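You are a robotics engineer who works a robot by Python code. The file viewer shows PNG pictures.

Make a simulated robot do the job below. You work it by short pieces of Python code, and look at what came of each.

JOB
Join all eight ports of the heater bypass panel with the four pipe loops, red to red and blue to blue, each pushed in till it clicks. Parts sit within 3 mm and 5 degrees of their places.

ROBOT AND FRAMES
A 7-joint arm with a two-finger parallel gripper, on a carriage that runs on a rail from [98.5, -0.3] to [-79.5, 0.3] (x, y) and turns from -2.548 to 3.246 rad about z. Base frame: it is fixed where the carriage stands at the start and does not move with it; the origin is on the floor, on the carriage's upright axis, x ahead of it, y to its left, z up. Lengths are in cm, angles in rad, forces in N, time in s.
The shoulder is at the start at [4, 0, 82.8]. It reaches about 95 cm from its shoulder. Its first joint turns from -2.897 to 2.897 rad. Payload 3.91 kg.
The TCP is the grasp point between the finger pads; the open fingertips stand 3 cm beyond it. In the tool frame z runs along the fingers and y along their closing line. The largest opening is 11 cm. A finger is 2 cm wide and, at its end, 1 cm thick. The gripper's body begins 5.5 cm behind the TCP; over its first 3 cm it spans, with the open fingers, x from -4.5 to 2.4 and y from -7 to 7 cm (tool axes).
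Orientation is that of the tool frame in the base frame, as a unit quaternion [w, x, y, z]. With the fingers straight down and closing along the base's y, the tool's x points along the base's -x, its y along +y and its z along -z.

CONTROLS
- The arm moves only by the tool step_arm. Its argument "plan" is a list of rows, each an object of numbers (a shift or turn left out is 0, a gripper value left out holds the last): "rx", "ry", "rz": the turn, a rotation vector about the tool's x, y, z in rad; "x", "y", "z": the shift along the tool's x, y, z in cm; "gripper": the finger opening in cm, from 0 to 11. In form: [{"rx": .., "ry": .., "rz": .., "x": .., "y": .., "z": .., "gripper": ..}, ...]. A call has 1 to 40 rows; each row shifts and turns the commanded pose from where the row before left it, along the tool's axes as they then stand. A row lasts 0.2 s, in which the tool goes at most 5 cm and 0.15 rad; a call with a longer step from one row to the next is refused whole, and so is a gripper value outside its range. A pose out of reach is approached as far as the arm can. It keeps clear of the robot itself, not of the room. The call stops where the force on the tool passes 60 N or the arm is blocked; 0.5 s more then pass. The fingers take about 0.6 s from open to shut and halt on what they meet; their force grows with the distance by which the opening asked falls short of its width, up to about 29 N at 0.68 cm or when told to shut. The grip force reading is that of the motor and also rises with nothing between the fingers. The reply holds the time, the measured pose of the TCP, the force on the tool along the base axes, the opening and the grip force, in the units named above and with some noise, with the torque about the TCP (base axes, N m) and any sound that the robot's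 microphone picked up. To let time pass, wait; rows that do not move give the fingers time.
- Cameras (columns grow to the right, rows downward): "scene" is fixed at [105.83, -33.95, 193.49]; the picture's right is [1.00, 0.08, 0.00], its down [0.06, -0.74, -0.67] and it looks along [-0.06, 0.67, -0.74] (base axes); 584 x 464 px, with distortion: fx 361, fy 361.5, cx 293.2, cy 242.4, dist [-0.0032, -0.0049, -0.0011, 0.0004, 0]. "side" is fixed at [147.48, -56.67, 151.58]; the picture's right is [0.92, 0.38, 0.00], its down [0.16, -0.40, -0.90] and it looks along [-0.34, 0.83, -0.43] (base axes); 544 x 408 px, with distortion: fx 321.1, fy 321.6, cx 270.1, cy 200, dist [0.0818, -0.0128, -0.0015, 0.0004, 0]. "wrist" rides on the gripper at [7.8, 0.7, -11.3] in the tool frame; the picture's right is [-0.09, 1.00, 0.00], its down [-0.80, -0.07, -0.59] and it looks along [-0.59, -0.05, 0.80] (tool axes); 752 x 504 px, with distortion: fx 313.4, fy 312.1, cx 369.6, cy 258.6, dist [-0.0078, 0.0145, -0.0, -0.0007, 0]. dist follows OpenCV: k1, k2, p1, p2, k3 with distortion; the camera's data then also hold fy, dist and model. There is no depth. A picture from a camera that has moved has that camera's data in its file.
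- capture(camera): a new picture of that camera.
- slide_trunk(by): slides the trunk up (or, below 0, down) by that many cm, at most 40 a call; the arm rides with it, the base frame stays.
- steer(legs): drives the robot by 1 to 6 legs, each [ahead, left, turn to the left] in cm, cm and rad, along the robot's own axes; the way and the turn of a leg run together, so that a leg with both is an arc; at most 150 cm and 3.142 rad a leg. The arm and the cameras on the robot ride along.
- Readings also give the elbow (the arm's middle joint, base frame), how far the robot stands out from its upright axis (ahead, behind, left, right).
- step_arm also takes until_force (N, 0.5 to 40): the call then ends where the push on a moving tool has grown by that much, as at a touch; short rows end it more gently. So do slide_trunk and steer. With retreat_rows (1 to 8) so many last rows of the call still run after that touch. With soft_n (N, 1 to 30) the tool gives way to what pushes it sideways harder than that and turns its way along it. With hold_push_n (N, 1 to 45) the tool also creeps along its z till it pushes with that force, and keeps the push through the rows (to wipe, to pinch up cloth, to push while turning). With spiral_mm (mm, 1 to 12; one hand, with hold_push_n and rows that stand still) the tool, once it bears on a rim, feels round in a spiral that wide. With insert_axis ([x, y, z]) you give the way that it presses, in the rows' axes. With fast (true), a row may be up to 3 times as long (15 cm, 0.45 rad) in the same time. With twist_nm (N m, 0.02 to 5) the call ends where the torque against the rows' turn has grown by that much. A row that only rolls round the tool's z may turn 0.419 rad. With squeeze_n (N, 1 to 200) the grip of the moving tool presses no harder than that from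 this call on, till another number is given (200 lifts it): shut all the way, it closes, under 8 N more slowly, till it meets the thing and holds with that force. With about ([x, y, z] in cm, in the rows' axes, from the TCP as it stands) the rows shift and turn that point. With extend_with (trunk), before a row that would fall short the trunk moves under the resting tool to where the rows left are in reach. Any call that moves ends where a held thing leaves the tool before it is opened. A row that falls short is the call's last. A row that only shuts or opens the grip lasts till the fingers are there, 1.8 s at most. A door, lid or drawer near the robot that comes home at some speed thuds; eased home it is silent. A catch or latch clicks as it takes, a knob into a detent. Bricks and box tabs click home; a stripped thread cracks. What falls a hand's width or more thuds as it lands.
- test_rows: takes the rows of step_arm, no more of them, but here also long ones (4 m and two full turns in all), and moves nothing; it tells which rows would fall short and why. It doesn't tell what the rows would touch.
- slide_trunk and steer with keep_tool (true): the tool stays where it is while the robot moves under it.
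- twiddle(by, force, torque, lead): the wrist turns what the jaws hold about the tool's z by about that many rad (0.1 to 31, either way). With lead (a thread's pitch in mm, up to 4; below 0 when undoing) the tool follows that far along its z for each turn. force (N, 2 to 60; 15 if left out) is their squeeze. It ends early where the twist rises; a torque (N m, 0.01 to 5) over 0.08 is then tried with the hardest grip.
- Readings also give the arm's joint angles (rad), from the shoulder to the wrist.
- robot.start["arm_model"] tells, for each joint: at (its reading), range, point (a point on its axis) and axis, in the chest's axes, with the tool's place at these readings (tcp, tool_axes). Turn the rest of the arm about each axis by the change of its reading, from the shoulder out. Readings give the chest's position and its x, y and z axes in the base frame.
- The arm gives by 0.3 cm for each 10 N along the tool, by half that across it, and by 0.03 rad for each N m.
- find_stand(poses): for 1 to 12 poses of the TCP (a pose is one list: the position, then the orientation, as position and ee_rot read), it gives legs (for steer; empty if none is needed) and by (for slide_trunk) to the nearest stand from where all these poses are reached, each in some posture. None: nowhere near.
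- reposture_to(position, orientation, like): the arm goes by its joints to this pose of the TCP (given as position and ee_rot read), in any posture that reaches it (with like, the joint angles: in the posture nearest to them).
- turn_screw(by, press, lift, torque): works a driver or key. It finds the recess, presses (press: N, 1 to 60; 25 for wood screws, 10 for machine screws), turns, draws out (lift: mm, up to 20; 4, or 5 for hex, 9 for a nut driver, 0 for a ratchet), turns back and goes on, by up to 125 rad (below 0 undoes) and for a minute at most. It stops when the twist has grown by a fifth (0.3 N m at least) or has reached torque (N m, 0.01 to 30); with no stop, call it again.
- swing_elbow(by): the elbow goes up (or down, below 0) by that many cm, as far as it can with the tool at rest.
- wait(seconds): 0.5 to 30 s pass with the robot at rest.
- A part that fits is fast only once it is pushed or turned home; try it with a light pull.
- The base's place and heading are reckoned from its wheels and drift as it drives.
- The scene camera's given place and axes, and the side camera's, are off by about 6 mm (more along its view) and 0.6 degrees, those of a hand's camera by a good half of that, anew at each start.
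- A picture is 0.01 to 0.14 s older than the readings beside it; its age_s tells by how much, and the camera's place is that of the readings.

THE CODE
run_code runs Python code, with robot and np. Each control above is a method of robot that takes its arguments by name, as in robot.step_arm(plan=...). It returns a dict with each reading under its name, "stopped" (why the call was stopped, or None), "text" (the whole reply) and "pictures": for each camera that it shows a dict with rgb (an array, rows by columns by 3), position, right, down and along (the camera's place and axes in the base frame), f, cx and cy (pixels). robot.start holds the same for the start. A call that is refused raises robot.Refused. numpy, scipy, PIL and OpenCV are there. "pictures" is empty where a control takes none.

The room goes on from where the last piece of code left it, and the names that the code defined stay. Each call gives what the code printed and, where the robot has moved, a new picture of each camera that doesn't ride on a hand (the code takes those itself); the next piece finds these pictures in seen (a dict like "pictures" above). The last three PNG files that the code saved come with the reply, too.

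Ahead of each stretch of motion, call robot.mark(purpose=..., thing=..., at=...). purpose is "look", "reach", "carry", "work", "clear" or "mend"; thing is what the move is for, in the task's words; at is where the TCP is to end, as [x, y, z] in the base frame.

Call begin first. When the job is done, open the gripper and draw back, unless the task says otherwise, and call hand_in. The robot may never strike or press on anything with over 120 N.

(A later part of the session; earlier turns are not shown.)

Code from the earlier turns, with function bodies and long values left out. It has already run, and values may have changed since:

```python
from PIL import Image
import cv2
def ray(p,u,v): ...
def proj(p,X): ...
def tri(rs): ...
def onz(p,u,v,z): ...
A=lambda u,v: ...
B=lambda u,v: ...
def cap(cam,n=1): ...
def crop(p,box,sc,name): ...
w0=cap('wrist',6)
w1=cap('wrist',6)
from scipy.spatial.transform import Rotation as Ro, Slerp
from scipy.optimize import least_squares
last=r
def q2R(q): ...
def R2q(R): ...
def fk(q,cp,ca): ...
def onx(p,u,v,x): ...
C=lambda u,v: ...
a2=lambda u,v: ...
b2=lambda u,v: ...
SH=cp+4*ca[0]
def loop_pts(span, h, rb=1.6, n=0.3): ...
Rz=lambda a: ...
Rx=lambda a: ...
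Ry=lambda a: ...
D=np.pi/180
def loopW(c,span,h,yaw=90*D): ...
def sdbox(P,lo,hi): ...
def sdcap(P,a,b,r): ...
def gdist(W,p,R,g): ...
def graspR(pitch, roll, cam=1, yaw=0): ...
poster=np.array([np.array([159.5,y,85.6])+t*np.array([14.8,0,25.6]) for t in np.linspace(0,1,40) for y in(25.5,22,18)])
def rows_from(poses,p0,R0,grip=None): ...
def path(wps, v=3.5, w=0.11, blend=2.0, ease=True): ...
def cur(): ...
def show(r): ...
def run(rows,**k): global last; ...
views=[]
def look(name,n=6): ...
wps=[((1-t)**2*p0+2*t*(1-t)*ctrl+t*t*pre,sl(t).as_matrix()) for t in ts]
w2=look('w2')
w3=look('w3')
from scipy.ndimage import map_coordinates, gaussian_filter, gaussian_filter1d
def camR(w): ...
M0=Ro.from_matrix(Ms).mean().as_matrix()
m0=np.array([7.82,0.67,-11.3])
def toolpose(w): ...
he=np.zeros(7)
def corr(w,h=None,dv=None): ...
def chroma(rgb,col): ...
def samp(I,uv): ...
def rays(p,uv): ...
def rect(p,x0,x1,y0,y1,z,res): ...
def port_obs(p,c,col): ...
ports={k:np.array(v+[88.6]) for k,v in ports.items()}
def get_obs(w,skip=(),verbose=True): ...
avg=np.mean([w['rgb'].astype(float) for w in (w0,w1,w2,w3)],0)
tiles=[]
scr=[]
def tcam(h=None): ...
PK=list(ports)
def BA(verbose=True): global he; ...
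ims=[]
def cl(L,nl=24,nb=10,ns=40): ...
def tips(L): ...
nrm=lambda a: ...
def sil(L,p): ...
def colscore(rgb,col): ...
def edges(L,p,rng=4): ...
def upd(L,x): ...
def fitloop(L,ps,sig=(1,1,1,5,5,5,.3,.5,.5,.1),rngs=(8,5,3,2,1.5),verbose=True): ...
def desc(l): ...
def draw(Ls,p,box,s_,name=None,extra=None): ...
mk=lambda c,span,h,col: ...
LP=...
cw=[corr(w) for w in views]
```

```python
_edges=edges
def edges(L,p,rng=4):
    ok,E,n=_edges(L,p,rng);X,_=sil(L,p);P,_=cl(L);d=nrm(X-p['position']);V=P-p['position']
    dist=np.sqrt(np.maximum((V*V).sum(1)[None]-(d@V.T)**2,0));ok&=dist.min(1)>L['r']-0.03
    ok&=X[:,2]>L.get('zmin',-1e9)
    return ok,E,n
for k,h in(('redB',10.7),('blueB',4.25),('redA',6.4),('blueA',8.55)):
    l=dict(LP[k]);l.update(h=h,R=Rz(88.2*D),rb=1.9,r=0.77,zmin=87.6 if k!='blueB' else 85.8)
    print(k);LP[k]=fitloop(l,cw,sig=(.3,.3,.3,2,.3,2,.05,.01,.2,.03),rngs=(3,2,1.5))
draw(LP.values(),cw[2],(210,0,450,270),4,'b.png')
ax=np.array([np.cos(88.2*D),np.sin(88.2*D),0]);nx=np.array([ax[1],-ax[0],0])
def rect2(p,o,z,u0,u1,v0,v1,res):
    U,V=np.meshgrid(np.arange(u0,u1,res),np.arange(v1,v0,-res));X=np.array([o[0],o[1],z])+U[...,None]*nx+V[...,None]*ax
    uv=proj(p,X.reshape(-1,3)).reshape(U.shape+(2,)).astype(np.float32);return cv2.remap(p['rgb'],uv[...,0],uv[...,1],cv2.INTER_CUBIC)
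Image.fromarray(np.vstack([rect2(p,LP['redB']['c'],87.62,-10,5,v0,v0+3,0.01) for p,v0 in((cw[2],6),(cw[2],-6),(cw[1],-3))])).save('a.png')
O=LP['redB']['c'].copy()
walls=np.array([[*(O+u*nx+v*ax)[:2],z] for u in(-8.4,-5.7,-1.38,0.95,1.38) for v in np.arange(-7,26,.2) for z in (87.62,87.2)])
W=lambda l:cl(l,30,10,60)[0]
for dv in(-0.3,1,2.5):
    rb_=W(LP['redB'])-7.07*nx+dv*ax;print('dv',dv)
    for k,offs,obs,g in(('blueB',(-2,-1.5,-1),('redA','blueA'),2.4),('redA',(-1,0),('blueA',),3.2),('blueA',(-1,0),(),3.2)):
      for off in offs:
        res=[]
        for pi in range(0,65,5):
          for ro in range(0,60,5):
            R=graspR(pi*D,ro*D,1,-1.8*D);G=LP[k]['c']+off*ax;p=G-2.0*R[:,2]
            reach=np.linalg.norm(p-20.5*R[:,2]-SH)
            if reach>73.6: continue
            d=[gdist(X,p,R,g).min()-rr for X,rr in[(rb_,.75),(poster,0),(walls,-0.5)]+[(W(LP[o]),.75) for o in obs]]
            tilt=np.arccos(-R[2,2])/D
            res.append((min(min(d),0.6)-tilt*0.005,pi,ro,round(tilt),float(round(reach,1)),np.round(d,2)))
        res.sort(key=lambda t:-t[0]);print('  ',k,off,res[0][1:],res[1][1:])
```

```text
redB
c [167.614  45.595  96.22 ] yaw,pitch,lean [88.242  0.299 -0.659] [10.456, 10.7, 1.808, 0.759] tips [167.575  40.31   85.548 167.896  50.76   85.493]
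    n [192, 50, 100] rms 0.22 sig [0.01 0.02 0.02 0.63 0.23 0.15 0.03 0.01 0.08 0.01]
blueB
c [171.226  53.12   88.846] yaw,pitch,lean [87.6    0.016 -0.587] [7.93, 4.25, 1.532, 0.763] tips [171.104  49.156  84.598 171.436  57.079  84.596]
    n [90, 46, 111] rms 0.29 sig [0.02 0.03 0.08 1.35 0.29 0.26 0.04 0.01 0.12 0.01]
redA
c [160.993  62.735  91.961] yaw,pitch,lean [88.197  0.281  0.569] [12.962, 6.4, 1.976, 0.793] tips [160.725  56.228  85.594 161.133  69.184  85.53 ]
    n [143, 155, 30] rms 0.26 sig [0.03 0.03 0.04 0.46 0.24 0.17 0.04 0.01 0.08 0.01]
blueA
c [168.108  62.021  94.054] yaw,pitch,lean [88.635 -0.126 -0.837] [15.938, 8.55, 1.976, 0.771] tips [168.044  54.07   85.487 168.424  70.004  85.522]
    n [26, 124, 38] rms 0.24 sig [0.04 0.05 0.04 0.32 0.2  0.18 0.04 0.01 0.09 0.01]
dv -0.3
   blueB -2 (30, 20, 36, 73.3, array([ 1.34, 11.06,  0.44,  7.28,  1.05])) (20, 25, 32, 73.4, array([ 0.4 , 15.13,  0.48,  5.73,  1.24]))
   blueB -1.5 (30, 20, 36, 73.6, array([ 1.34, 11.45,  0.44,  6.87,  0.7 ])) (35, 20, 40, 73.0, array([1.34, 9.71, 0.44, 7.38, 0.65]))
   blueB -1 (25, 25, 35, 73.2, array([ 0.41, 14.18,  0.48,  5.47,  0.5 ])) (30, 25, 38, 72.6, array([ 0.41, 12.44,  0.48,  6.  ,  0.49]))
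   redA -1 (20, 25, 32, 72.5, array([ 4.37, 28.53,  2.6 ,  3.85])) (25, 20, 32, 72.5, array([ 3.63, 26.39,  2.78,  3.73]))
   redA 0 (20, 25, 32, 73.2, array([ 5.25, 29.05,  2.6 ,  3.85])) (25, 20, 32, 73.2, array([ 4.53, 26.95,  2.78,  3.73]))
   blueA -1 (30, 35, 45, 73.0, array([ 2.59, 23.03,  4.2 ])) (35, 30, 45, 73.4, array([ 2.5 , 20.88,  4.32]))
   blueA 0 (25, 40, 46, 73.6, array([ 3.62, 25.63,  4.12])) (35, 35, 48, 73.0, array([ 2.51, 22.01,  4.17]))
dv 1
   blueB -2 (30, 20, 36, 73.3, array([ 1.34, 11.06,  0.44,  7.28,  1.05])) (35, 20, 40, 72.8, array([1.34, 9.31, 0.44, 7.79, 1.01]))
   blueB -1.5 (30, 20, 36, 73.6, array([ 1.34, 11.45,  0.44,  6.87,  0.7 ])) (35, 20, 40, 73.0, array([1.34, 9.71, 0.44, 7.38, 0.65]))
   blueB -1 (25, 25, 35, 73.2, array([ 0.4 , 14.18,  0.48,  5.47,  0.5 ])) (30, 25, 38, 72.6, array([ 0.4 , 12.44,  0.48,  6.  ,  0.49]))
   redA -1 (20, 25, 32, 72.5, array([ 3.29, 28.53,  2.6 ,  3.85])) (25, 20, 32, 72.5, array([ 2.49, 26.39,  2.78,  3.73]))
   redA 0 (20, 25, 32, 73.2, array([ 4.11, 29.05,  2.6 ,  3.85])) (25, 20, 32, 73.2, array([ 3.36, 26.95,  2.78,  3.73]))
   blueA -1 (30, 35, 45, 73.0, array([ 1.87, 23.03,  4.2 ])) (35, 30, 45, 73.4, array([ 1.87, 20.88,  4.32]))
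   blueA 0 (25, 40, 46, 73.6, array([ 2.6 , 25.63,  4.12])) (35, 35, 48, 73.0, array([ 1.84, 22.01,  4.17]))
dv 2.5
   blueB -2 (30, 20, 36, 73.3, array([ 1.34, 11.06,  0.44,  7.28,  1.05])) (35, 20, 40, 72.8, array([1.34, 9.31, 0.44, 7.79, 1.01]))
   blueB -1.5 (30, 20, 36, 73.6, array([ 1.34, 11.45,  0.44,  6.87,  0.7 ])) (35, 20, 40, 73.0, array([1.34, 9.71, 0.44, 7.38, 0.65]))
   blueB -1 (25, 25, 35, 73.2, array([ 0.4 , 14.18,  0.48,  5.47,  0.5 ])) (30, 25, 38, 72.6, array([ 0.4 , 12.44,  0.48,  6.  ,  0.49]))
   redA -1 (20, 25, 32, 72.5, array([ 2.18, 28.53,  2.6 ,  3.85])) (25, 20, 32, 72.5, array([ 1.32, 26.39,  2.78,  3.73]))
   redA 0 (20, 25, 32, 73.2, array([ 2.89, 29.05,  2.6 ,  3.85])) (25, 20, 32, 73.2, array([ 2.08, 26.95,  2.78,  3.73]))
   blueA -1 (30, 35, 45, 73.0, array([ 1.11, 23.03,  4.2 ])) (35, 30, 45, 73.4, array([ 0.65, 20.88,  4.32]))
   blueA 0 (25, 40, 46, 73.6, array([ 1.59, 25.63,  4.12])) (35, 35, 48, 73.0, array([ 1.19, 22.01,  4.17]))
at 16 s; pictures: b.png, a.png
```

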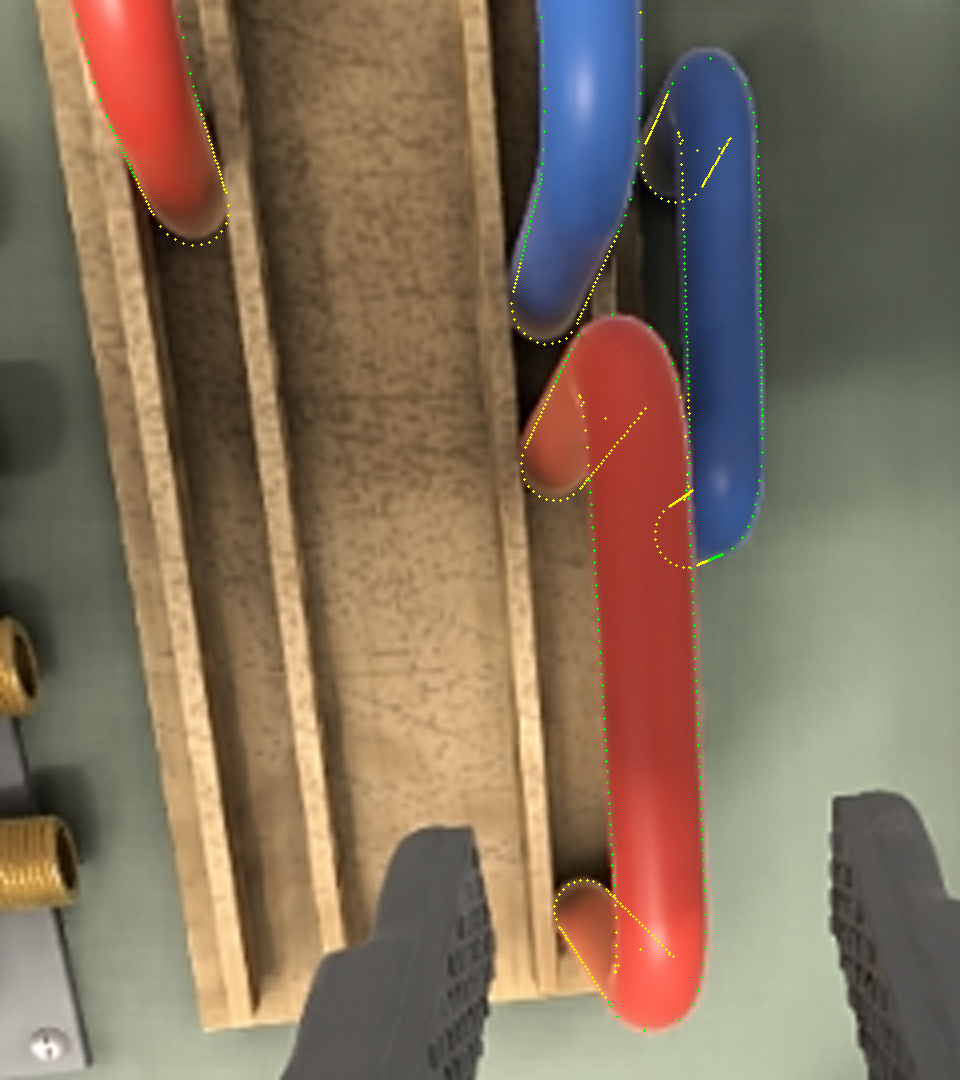

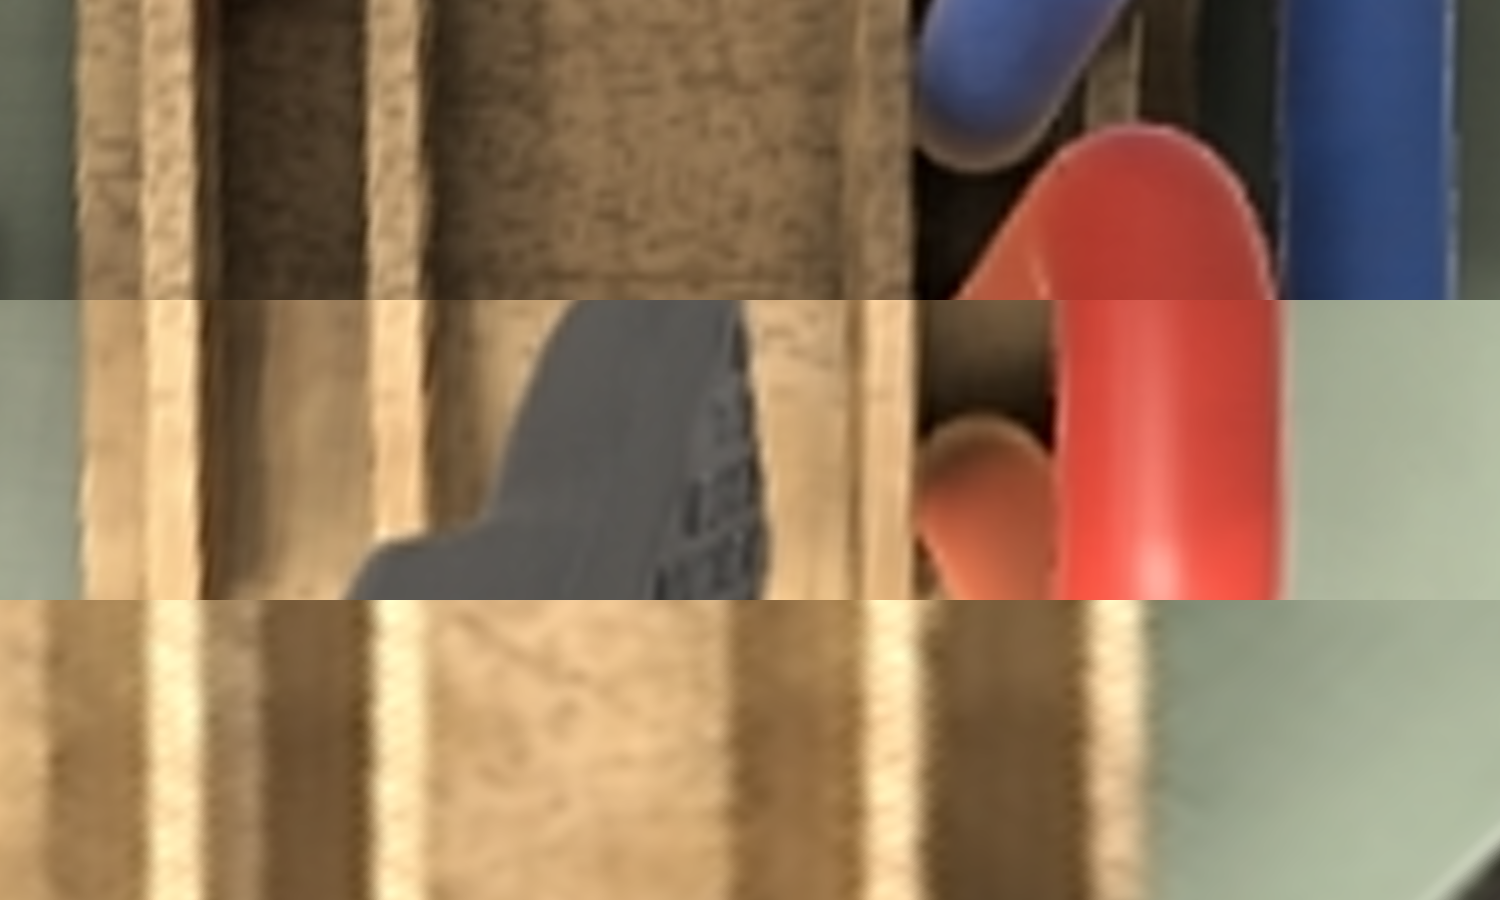

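```python
def cur():
    w=robot.capture(camera='wrist')['pictures']['wrist'];return toolpose(w)
Rg=graspR(20*D,12*D,1,-1.7*D);pg=LP['redB']['c']-1.8*Rg[:,2]
p0,R0=cur()
robot.mark(purpose="reach",thing="tall red pipe loop",at=[float(x) for x in pg])
rows=rows_from(path([(p0,R0),(pg,Rg)],v=2.0),p0,R0,grip=3.6)+[dict(gripper=0)]
run(rows)
w4=look('w4');p1,R1=toolpose(w4);print(p1-pg,Ro.from_matrix(R1@Rg.T).as_rotvec()/D)
for k,sp in(('redB',10.47),('blueB',7.96),('redA',12.96),('blueA',15.94)):LP[k].update(span=sp,r=0.76)
l=fitloop(LP['redB'],[corr(w4)],sig=(.3,.3,.3,2,2,2,.01,.01,.2,.01),rngs=(6,3,2,1.5))
get_obs(w4)
```

```text
pos [167.1, 45.05, 97.87] F [0.0, 0.2, 0.1] T [0.0, -0.02, 0.01] gap 1.48 28.3 q [0.063, 1.108, -0.218, 0.766, 0.468, 0.949, 1.901] chest [98.34, -0.31, 109.75] stop None
   >> joints allow a turn about the tool's z of: [1.222, -5.236]
[-0.14  -0.07  -0.086] [ 0.044 -0.089 -0.158]
c [167.439  45.45   96.087] yaw,pitch,lean [89.159 -2.219 -2.548] [10.47, 10.7, 1.79, 0.761] tips [167.844  40.626  85.203 167.998  51.087  85.608]
    n [93] rms 0.32 sig [0.03 0.07 0.17 0.37 0.73 0.15 0.01 0.01 0.16 0.01]
w4 R2 [ 27.79  115.537] [150.378  53.152  88.928] [ 0.008 -0.153  0.   ] 18 0.02 2.76
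w4 R4 [ 90.734 260.666] [150.494  44.754  88.928] [ 0.002 -0.093  0.   ] 21 0.021 2.76
w4 B4 [ 39.625 325.045] [146.424  41.095  88.928] [ 0.048 -0.074  0.   ] 15 0.015 2.77
at 18 s; pictures: scene, side, w4.png
```

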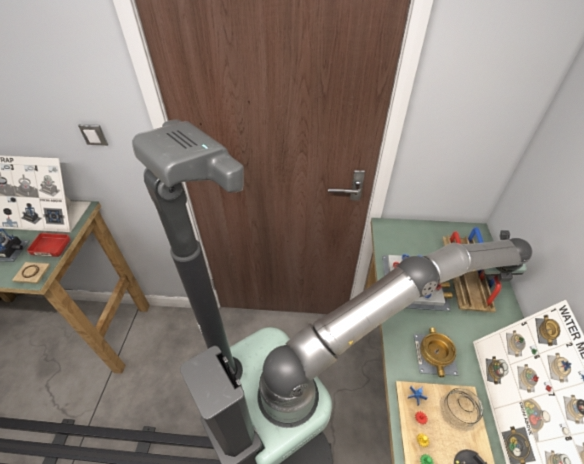

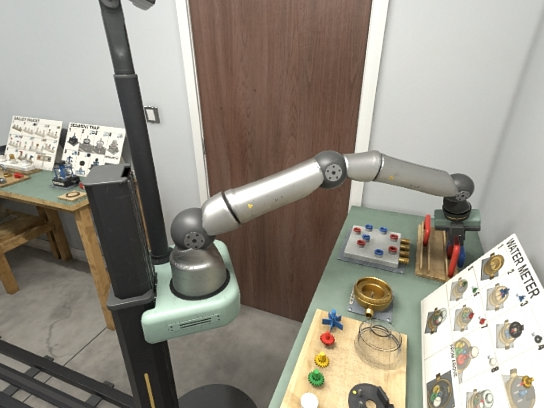

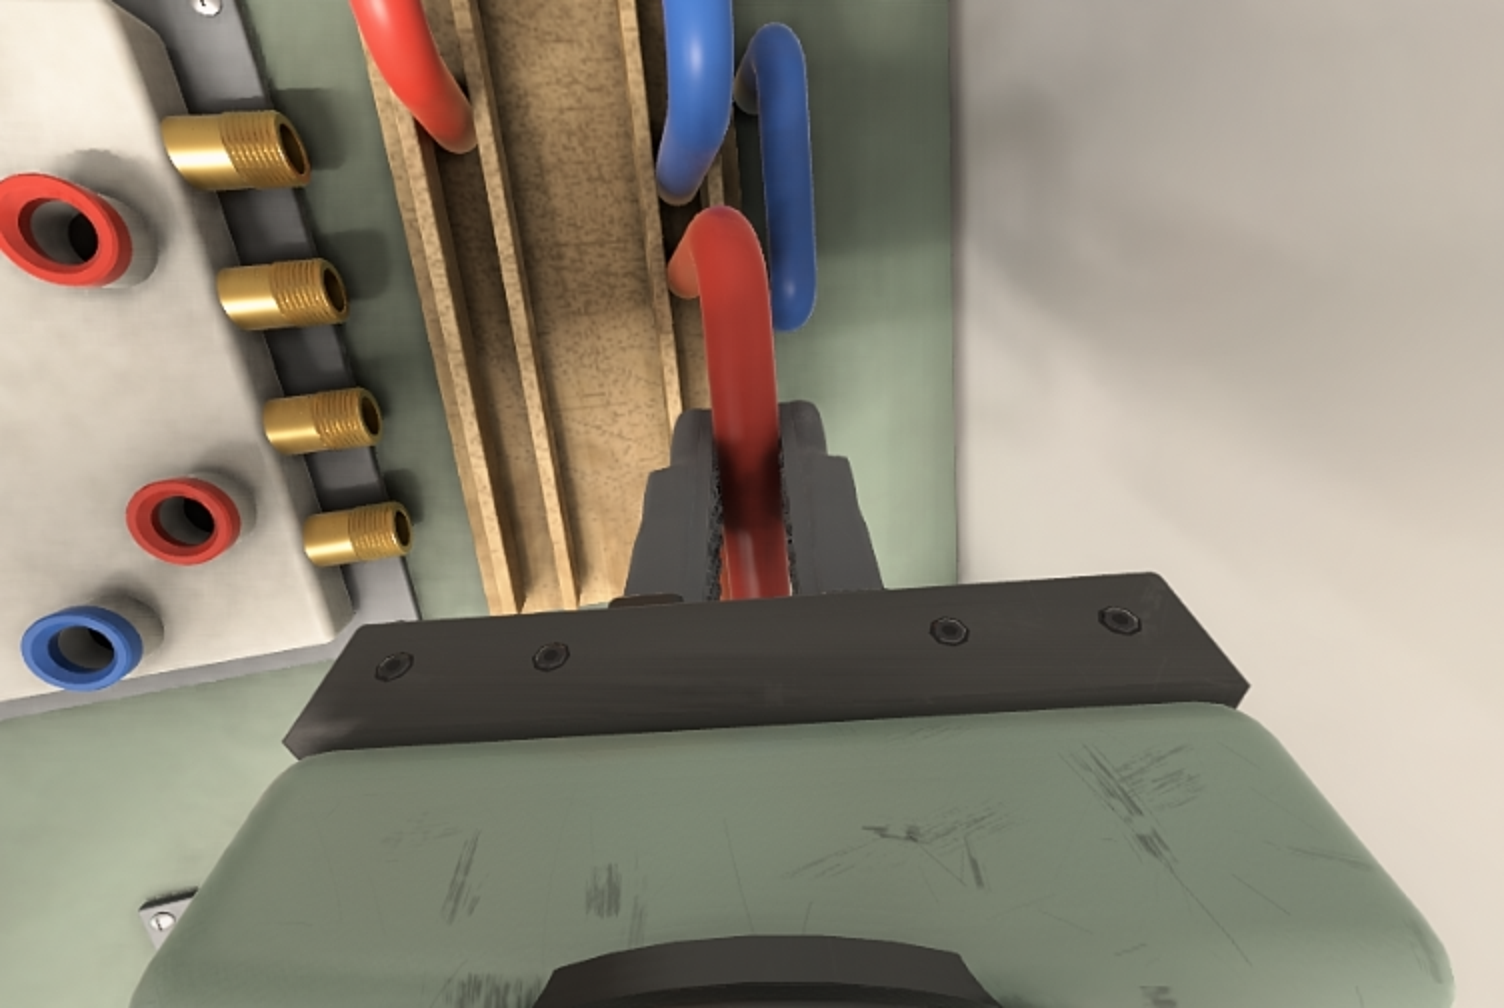

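```python
def T(p,R):
    M=np.eye(4);M[:3,:3]=R;M[:3,3]=p;return M
inv=np.linalg.inv
def dT(A_,B_): return (A_[:3,3]-B_[:3,3]),Ro.from_matrix(A_[:3,:3]@B_[:3,:3].T).as_rotvec()/D
rdT=lambda w:T(np.array(w['rd']['position']),q2R(w['rd']['ee_rot']))
CMD=T(*toolpose(w1))
for st,tg,w in((rdT(w1),T(*wps[7]),w2),(rdT(w2),T(*wps[-1]),w3),(T(*toolpose(w3)),T(pg,Rg),w4)):
    CMD=CMD@inv(st)@tg;print('vs cmd',*dT(T(*toolpose(w)),CMD),'vs target',*dT(T(*toolpose(w)),tg))
def run(rows,**k):
    global last,CMD
    last=robot.step_arm(plan=rows,**k);show(last)
    for r_ in rows:CMD=CMD@T([r_.get(a,0) for a in'xyz'],Ro.from_rotvec([r_.get(a,0) for a in('rx','ry','rz')]).as_matrix())
    print('   actual-cmd',*dT(T(*cur()),CMD));return last
p0,R0=cur();pgrasp,Rgrasp=p0,R0
ax=np.array([np.cos(88.35*D),np.sin(88.35*D),0]);nx=np.array([ax[1],-ax[0],0]);Z=np.array([0,0,1.])
pp=p0-7.16*nx
robot.mark(purpose="carry",thing="tall red pipe loop (to the rack's free slot, to uncover the short blue loop)",at=[float(x) for x in pp])
run(rows_from(path([(p0,R0),(p0+3.8*Z,R0),(pp+3.8*Z,R0),(pp+2.7*Z,R0)],v=1.8,blend=1.0),p0,R0))
w5=look('w5');print(*dT(T(*toolpose(w5)),T(pp+2.7*Z,R0)))
get_obs(w5);BA()
```

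```text
vs cmd [-0.126  0.091 -0.095] [-0.02   0.054 -0.091] vs target [-0.166 -0.1   -0.095] [-0.077  0.12  -0.059]
vs cmd [-0.07   0.029  0.01 ] [-0.049  0.019  0.102] vs target [-0.034 -0.071  0.199] [-0.038 -0.206  0.103]
vs cmd [-0.216 -0.043 -0.078] [-0.005 -0.069 -0.056] vs target [-0.14  -0.07  -0.086] [ 0.044 -0.089 -0.158]
pos [160.11, 45.21, 100.55] F [0.1, -0.5, -0.1] T [0.02, -0.02, 0.01] gap 1.48 28.8 q [-0.033, 0.871, -0.215, 1.164, 0.469, 0.791, 1.883] chest [98.33, -0.33, 109.75] stop None
   >> joints allow a turn about the tool's z of: [1.396, -5.585]
   actual-cmd [ 0.004  0.172 -0.132] [ 0.093 -0.086 -0.015]
[ 0.223  0.208 -0.045] [ 0.098 -0.017  0.041]
w5 B2 [96.717 56.599] [146.403  57.109  88.928] [0.002 0.014 0.   ] 32 0.028 2.74
w5 R2 [185.901 118.486] [150.411  53.319  88.928] [0.04  0.013 0.   ] 36 0.009 2.76
w5 B3 [ 54.478 195.463] [141.296  49.352  88.928] [ 0.069 -0.001  0.   ] 20 0.024 2.73
w5 R3 [ 60.68  262.668] [140.058  44.879  88.928] [ 0.031 -0.003  0.   ] 21 0.015 2.75
w5 R4 [219.278 239.901] [150.501  44.881  88.928] [0.009 0.035 0.   ] 36 0.004 2.77
w5 B4 [175.622 294.381] [146.447  41.219  88.928] [0.071 0.051 0.   ] 32 0.021 2.75
he [ 0.186 -0.284  0.034 -0.247 -0.193 -0.132  0.073] 
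sig [0.164 0.014 0.295 0.08  0.132 0.088 0.253 0.313 0.11  0.125] cost 10.935667708554703 41
w1 [-0.004  0.001 -0.008 -0.013  0.03   0.032] 8 0.11
w2 [ 0.002 -0.012  0.017 -0.001 -0.009  0.027] 7 0.22
w3 [-0.014 -0.004 -0.052 -0.026 -0.063 -0.015] 3 0.31
w4 [ 0.051  0.063  0.043  0.049  0.021 -0.047] 3 0.15
w5 [-0.031 -0.041 -0.002 -0.053  0.024 -0.029] 6 0.2
B3 B1 [141.219  53.391  88.857] span 7.969 yaw 90.04
R2 R1 [143.881  53.374  88.857] span 12.98 yaw 179.96
B4 B2 [146.371  49.202  88.857] span 15.941 yaw 89.99
R4 R3 [145.228  44.918  88.857] span 10.487 yaw 179.92
at 20 s; pictures: scene, side, w5.png
```

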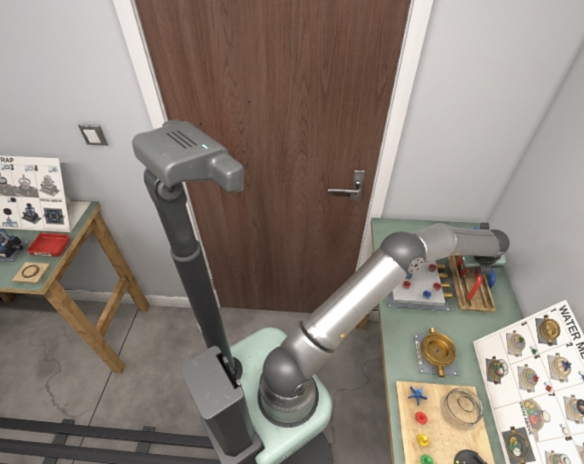

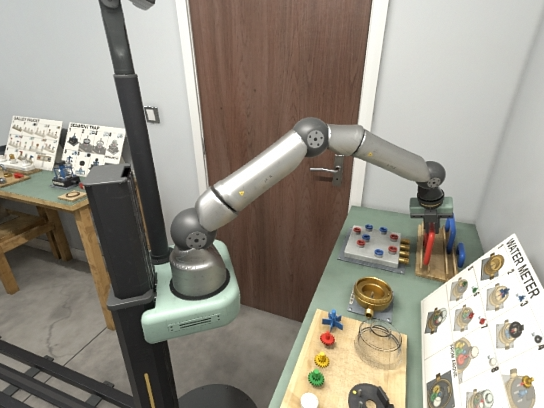

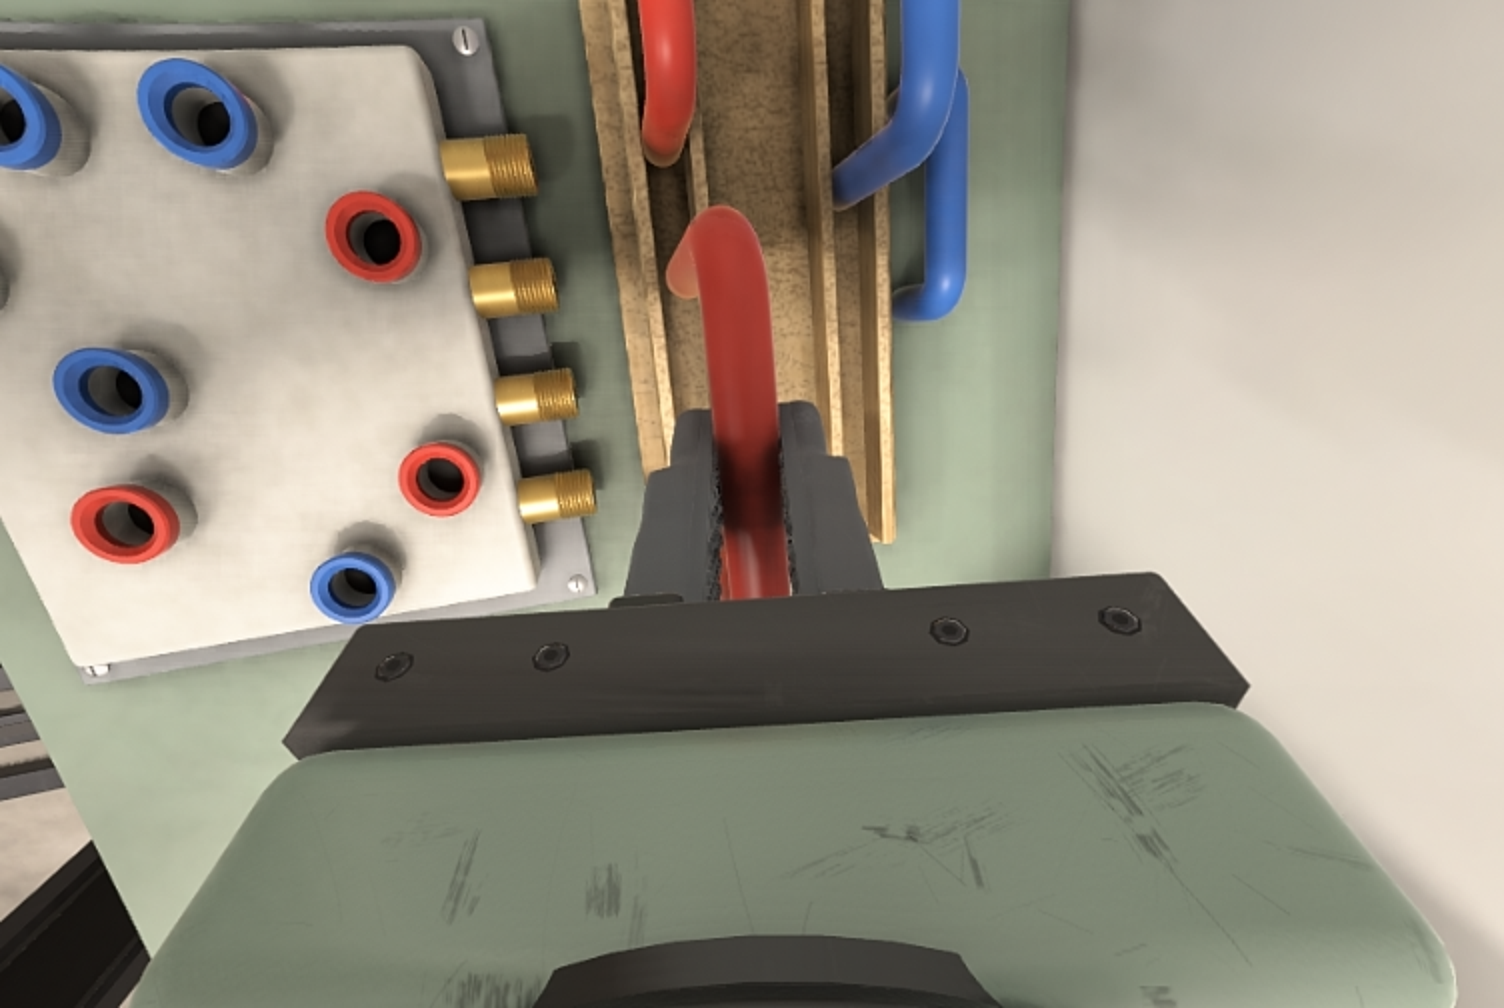

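```python
c4,c5=corr(w4),corr(w5)
tgt=c4['tp']-7.16*nx;p0,R0=c5['tp'],c5['tR'];print(tgt-p0)
up=np.array([tgt[0],tgt[1],p0[2]-0.25])
ps=[(up,R0)]+[(up+(tgt-0.1*Z-up)*t,R0) for t in(0.15,0.35,0.55,0.75,0.9,1)]
run(rows_from(ps,p0,R0),until_force=4)
w6=look('w6');get_obs(w6,verbose=False);BA(False);print(corr(w6)['tp']-(corr(w4)['tp']-7.16*nx))
```

```text
[-0.142 -0.104 -2.609]
pos [160.04, 45.12, 97.88] F [-0.1, 0.5, 0.0] T [-0.02, 0.02, -0.01] gap 1.48 29.3 q [-0.026, 0.895, -0.201, 1.19, 0.485, 0.74, 1.859] chest [98.34, -0.33, 109.76] stop None
   >> joints allow a turn about the tool's z of: [1.396, -5.585]
   actual-cmd [-0.045  0.02  -0.049] [ 0.111  0.04  -0.09 ]
[ 0.041 -0.044 -0.029]
at 22 s; pictures: scene, side, w6.png
```

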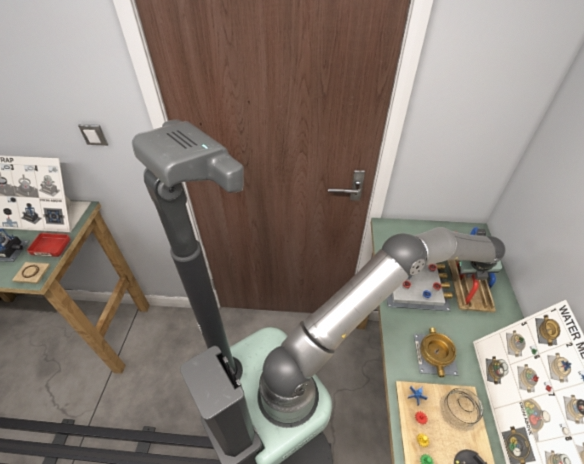

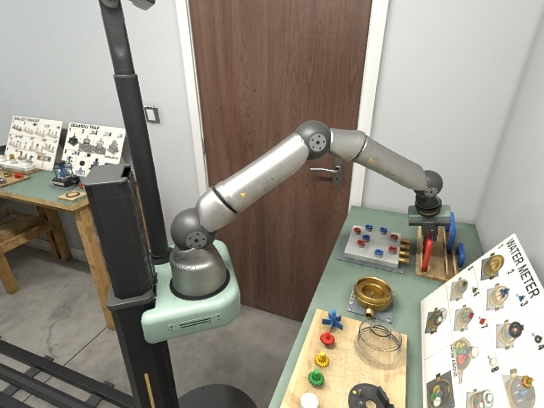

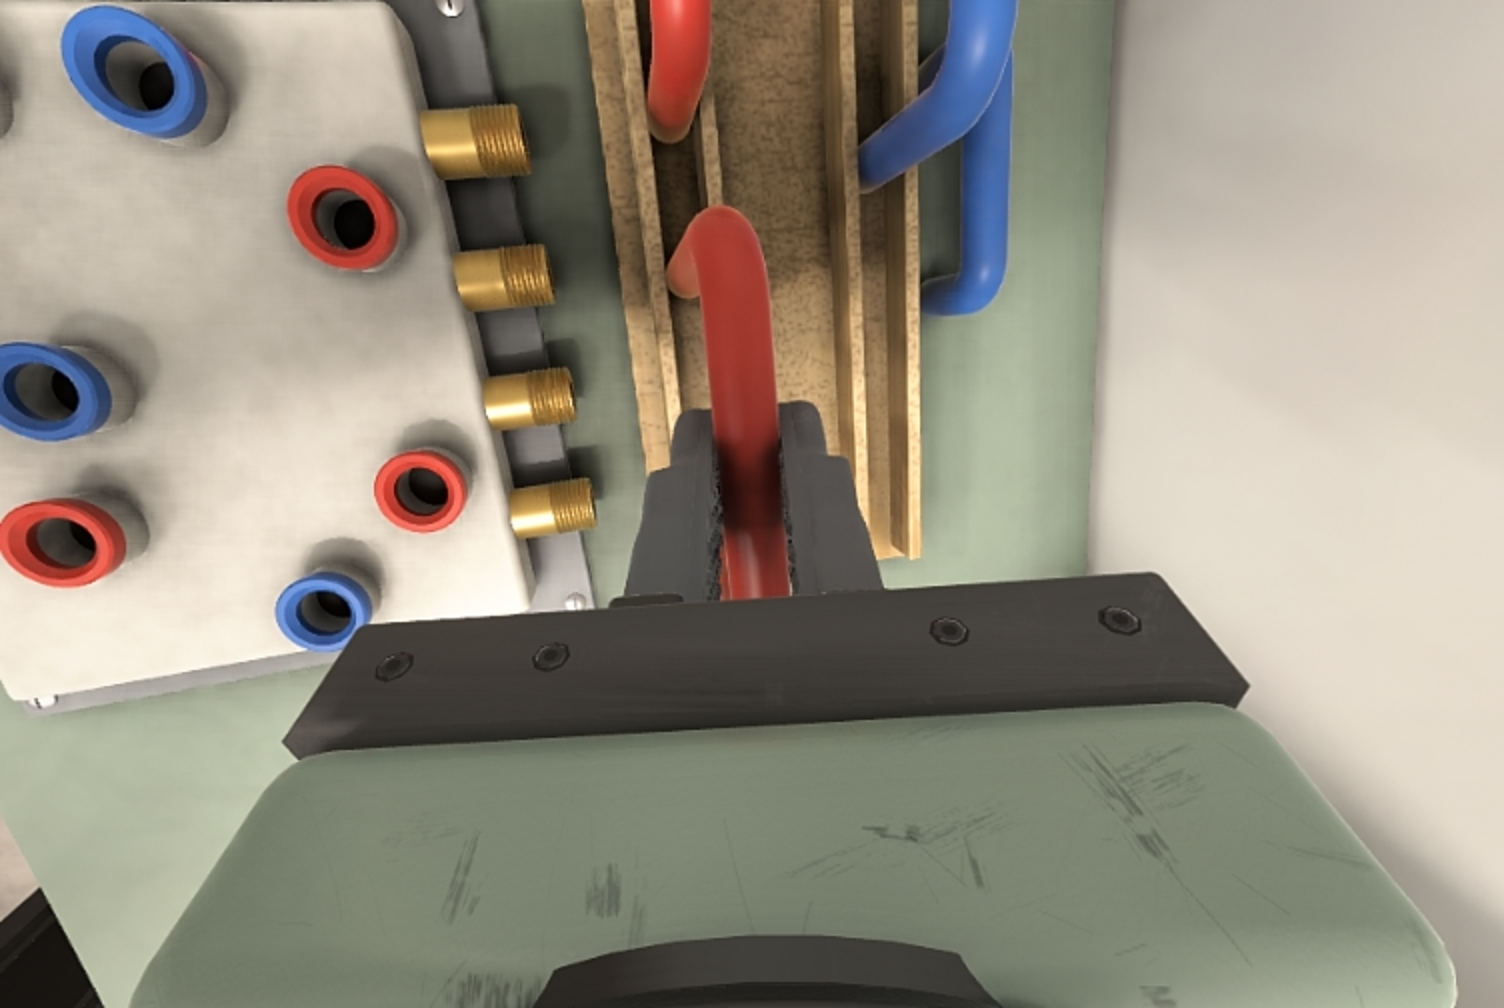

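```python
BA()
cw=[corr(w) for w in views]
LP['redB']=fitloop(LP['redB'],cw[:3],sig=(.3,.3,.3,2,.3,2,.05,.01,.2,.03),rngs=(3,2,1.5))
for k in('blueB','redA','blueA'):
    LP[k]=fitloop(LP[k],cw,sig=(.3,.3,.3,2,.3,2,.05,.01,.2,.03),rngs=(3,2,1.5))
O=LP['redB']['c'].copy();LP['redB']['c']=O-7.16*nx
walls=np.array([[*(O+u*nx+v*ax)[:2],z] for u in(-8.55,-5.75,-1.38,0.95,1.38) for v in np.arange(-7,26,.2) for z in (87.58,87.2)])
Image.fromarray(np.vstack([rect2(p,O,87.56,-10,5,v0,v0+3,0.01) for p,v0 in((cw[2],6),(cw[4],3),(cw[5],3),(cw[1],-3))])).save('a.png')
obsB=[(W(LP['redB']),.75),(poster,0),(walls,0),(W(LP['redA']),.75),(W(LP['blueA']),.75)]
for off in(-1.5,-1,-0.5,0):
  for pi,ro in((30,21),(35,20),(35,22),(40,18),(40,21),(45,17),(45,20)):
    R=graspR(pi*D,ro*D,1,-2*D);G=LP['blueB']['c']+off*ax;p=G-2.0*R[:,2]+0.1*R[:,1]
    d=np.min([[gdist(X,p-t*R[:,2],R,2.6).min()-rr for X,rr in obsB] for t in(0,1,2,3,4,6,8,10)],0)
    print(off,pi,ro,np.linalg.norm(p-20.5*R[:,2]-SH).round(1),d.round(2))
```

```text
he [ 0.235 -0.284  0.044 -0.256 -0.225 -0.146  0.046] 
sig [0.158 0.014 0.296 0.078 0.129 0.085 0.249 0.31  0.107 0.121] cost 13.27993631097898 47
w1 [-0.004  0.003 -0.008 -0.006  0.032  0.028] 8 0.12
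w2 [ 0.    -0.021  0.023 -0.006 -0.007  0.01 ] 7 0.24
w3 [-0.026 -0.018 -0.047 -0.049 -0.045 -0.014] 3 0.38
w4 [ 0.034  0.045  0.045  0.029  0.027 -0.046] 3 0.15
w5 [-0.048 -0.06   0.    -0.061  0.039 -0.03 ] 6 0.16
w6 [ 0.045  0.051 -0.013  0.046 -0.041  0.03 ] 3 0.16
B3 B1 [141.196  53.407  88.861] span 7.97 yaw 90.03
R2 R1 [143.861  53.389  88.861] span 12.991 yaw 179.97
B4 B2 [146.348  49.217  88.861] span 15.948 yaw 89.97
R4 R3 [145.202  44.932  88.861] span 10.488 yaw 179.92
c [167.61   45.691  96.184] yaw,pitch,lean [88.118  0.43  -1.185] [10.464, 10.7, 1.802, 0.761] tips [167.656  40.375  85.526 168.     50.833  85.448]
    n [192, 51, 97] rms 0.21 sig [0.01 0.02 0.02 0.62 0.22 0.14 0.03 0.01 0.08 0.01]
c [171.297  53.248  88.403] yaw,pitch,lean [88.39   0.125 -1.634] [7.917, 4.25, 1.114, 0.798] tips [171.307  49.278  84.164 171.529  57.192  84.146]
    n [82, 44, 108, 104, 100, 99] rms 0.28 sig [0.01 0.02 0.03 1.32 0.26 0.15 0.03 0.01 0.06 0.  ]
c [160.939  62.812  91.973] yaw,pitch,lean [88.3    0.339  0.233] [12.941, 6.4, 1.998, 0.798] tips [160.72   56.307  85.612 161.104  69.242  85.535]
    n [141, 155, 31, 24, 40, 30] rms 0.26 sig [0.02 0.03 0.03 0.23 0.24 0.16 0.04 0.01 0.06 0.  ]
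c [167.977  62.011  94.147] yaw,pitch,lean [88.83  -0.367 -1.582] [15.971, 8.55, 2.008, 0.769] tips [168.051  54.078  85.55  168.377  70.045  85.652]
    n [25, 125, 36, 25, 27, 22] rms 0.26 sig [0.03 0.03 0.03 0.25 0.18 0.16 0.04 0.01 0.06 0.01]
-1.5 30 21 73.5 [ 1.23 11.48 -0.11  6.63  0.71]
-1.5 35 20 73.2 [ 1.43  9.16 -0.11  7.23  0.64]
-1.5 35 22 72.7 [ 1.04  9.51 -0.11  7.06  0.68]
-1.5 40 18 73.3 [ 1.8   6.6  -0.12  7.77  0.58]
-1.5 40 21 72.6 [ 1.23  7.16 -0.11  7.66  0.62]
-1.5 45 17 73.2 [ 1.99  4.24 -0.12  7.88  0.54]
-1.5 45 20 72.6 [ 1.43  4.81 -0.11  7.83  0.57]
-1 30 21 73.8 [ 1.23 11.88 -0.11  6.23  0.45]
-1 35 20 73.5 [ 1.42  9.53 -0.11  6.82  0.43]
-1 35 22 73.0 [ 1.04  9.89 -0.11  6.64  0.44]
-1 40 18 73.6 [ 1.8   6.94 -0.12  7.48  0.38]
-1 40 21 72.9 [ 1.23  7.5  -0.11  7.23  0.41]
-1 45 17 73.5 [ 1.99  4.51 -0.12  7.63  0.34]
-1 45 20 72.8 [ 1.42  5.14 -0.11  7.58  0.37]
-0.5 30 21 74.1 [ 1.23 12.28 -0.11  5.83  0.16]
-0.5 35 20 73.8 [ 1.42  9.89 -0.11  6.42  0.21]
-0.5 35 22 73.3 [ 1.03 10.25 -0.11  6.23  0.22]
-0.5 40 18 73.8 [ 1.8   7.25 -0.12  7.07  0.22]
-0.5 40 21 73.1 [ 1.23  7.85 -0.11  6.81  0.22]
-0.5 45 17 73.7 [ 1.98  4.8  -0.12  7.4   0.21]
-0.5 45 20 73.1 [ 1.42  5.42 -0.11  7.35  0.22]
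0 30 21 74.4 [ 1.23 12.66 -0.11  5.45 -0.34]
0 35 20 74.0 [ 1.42 10.27 -0.11  6.02 -0.14]
0 35 22 73.5 [ 1.03 10.62 -0.11  5.83 -0.15]
0 40 18 74.1 [ 1.79  7.58 -0.12  6.67  0.04]
0 40 21 73.4 [ 1.22  8.2  -0.11  6.4   0.03]
0 45 17 74.0 [ 1.98  5.11 -0.12  7.2   0.08]
0 45 20 73.3 [ 1.42  5.71 -0.11  6.95  0.06]
at 22 s; pictures: a.png
```

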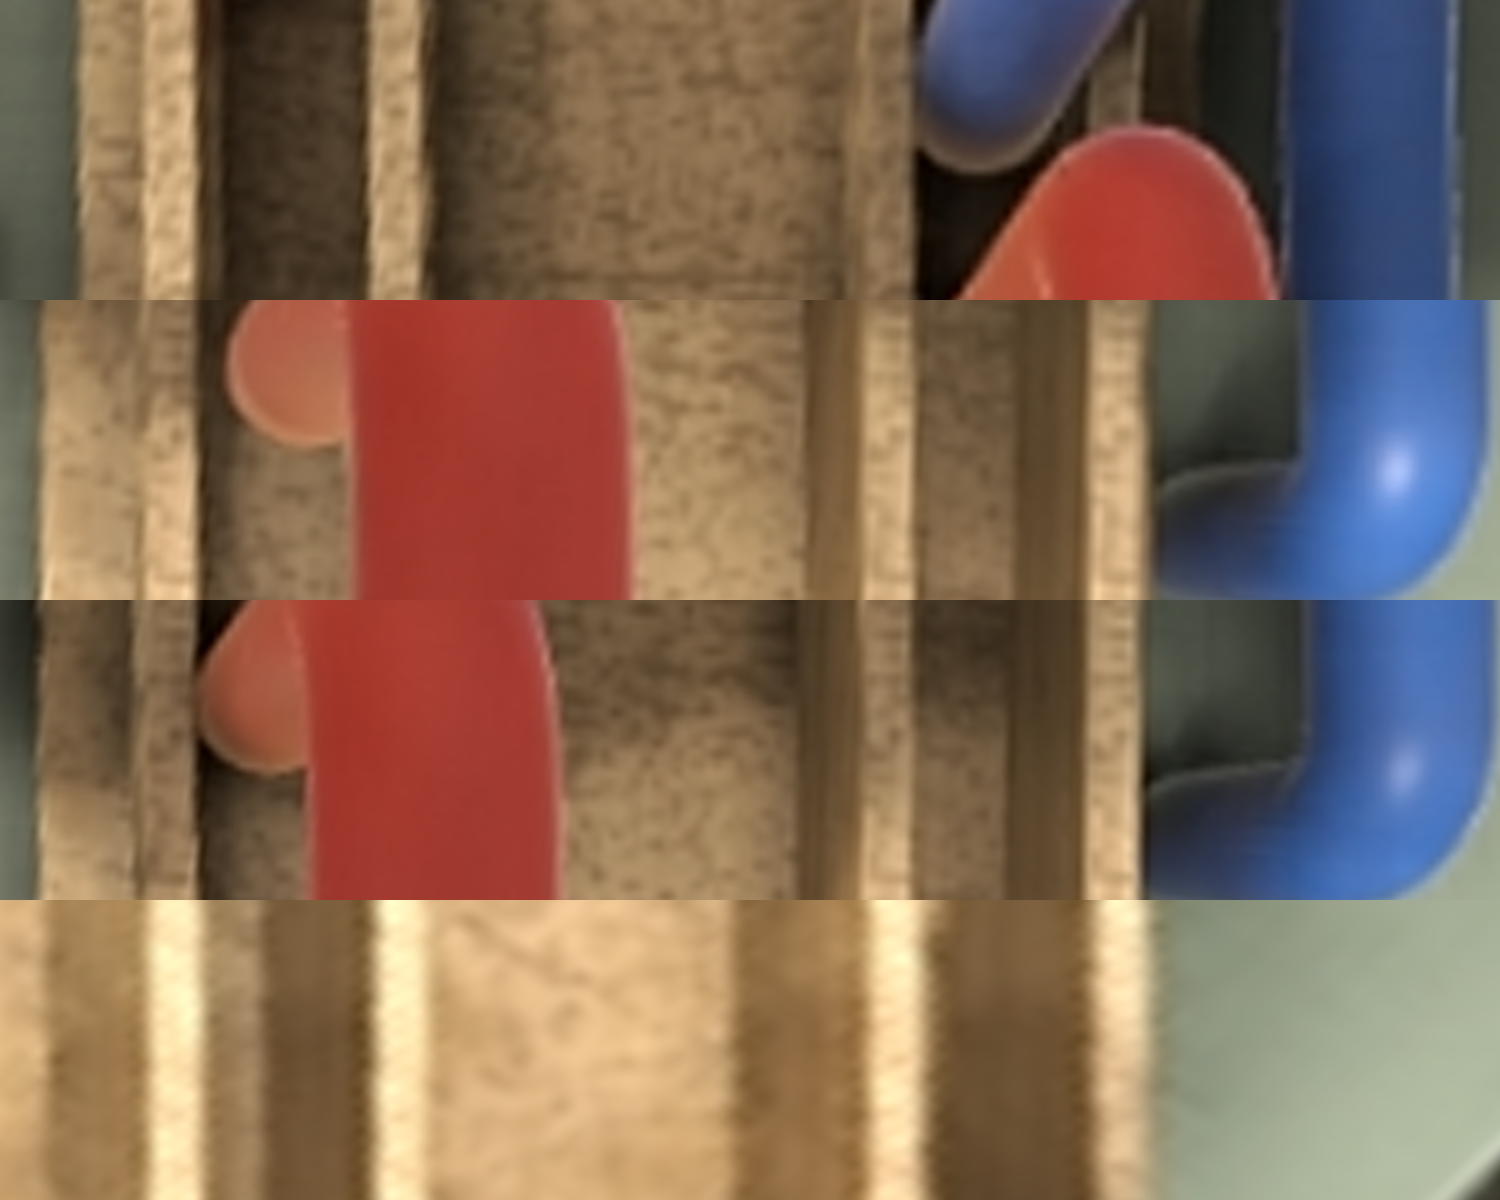

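```python
_e2=edges
def edges(L,p,rng=4):
    ok,E,n=_e2(L,p,rng)
    if L.get('occ') is not None:
        X,_=sil(L,p);d=nrm(X-p['position']);V=L['occ']-p['position']
        ok&=np.sqrt(np.maximum((V*V).sum(1)[None]-(d@V.T)**2,0)).min(1)>0.95
    return ok,E,n
l=dict(LP['blueB']);l['occ']=np.vstack([W(LP['blueA']),W(LP['redB'])+7.16*nx]);l['r']=0.76
l=fitloop(l,cw,sig=(.3,.3,.3,2,.3,2,.1,.01,.5,.03),rngs=(3,2,1.5))
ims=[]
for p in cw[2:]:
    u=proj(p,l['c'])[0].astype(int);ims.append(draw([l],p,(u[0]-40,0,u[0]+20,175),6))
Image.fromarray(np.hstack(ims)).save('a.png')
```

```text
c [171.271  53.22   88.443] yaw,pitch,lean [88.369  0.346 -0.976] [7.832, 4.25, 0.944, 0.806] tips [171.231  49.278  84.218 171.454  57.106  84.171]
    n [78, 45, 92, 86, 53, 50] rms 0.28 sig [0.01 0.02 0.03 1.46 0.28 0.18 0.04 0.01 0.08 0.  ]
at 22 s; pictures: a.png
```

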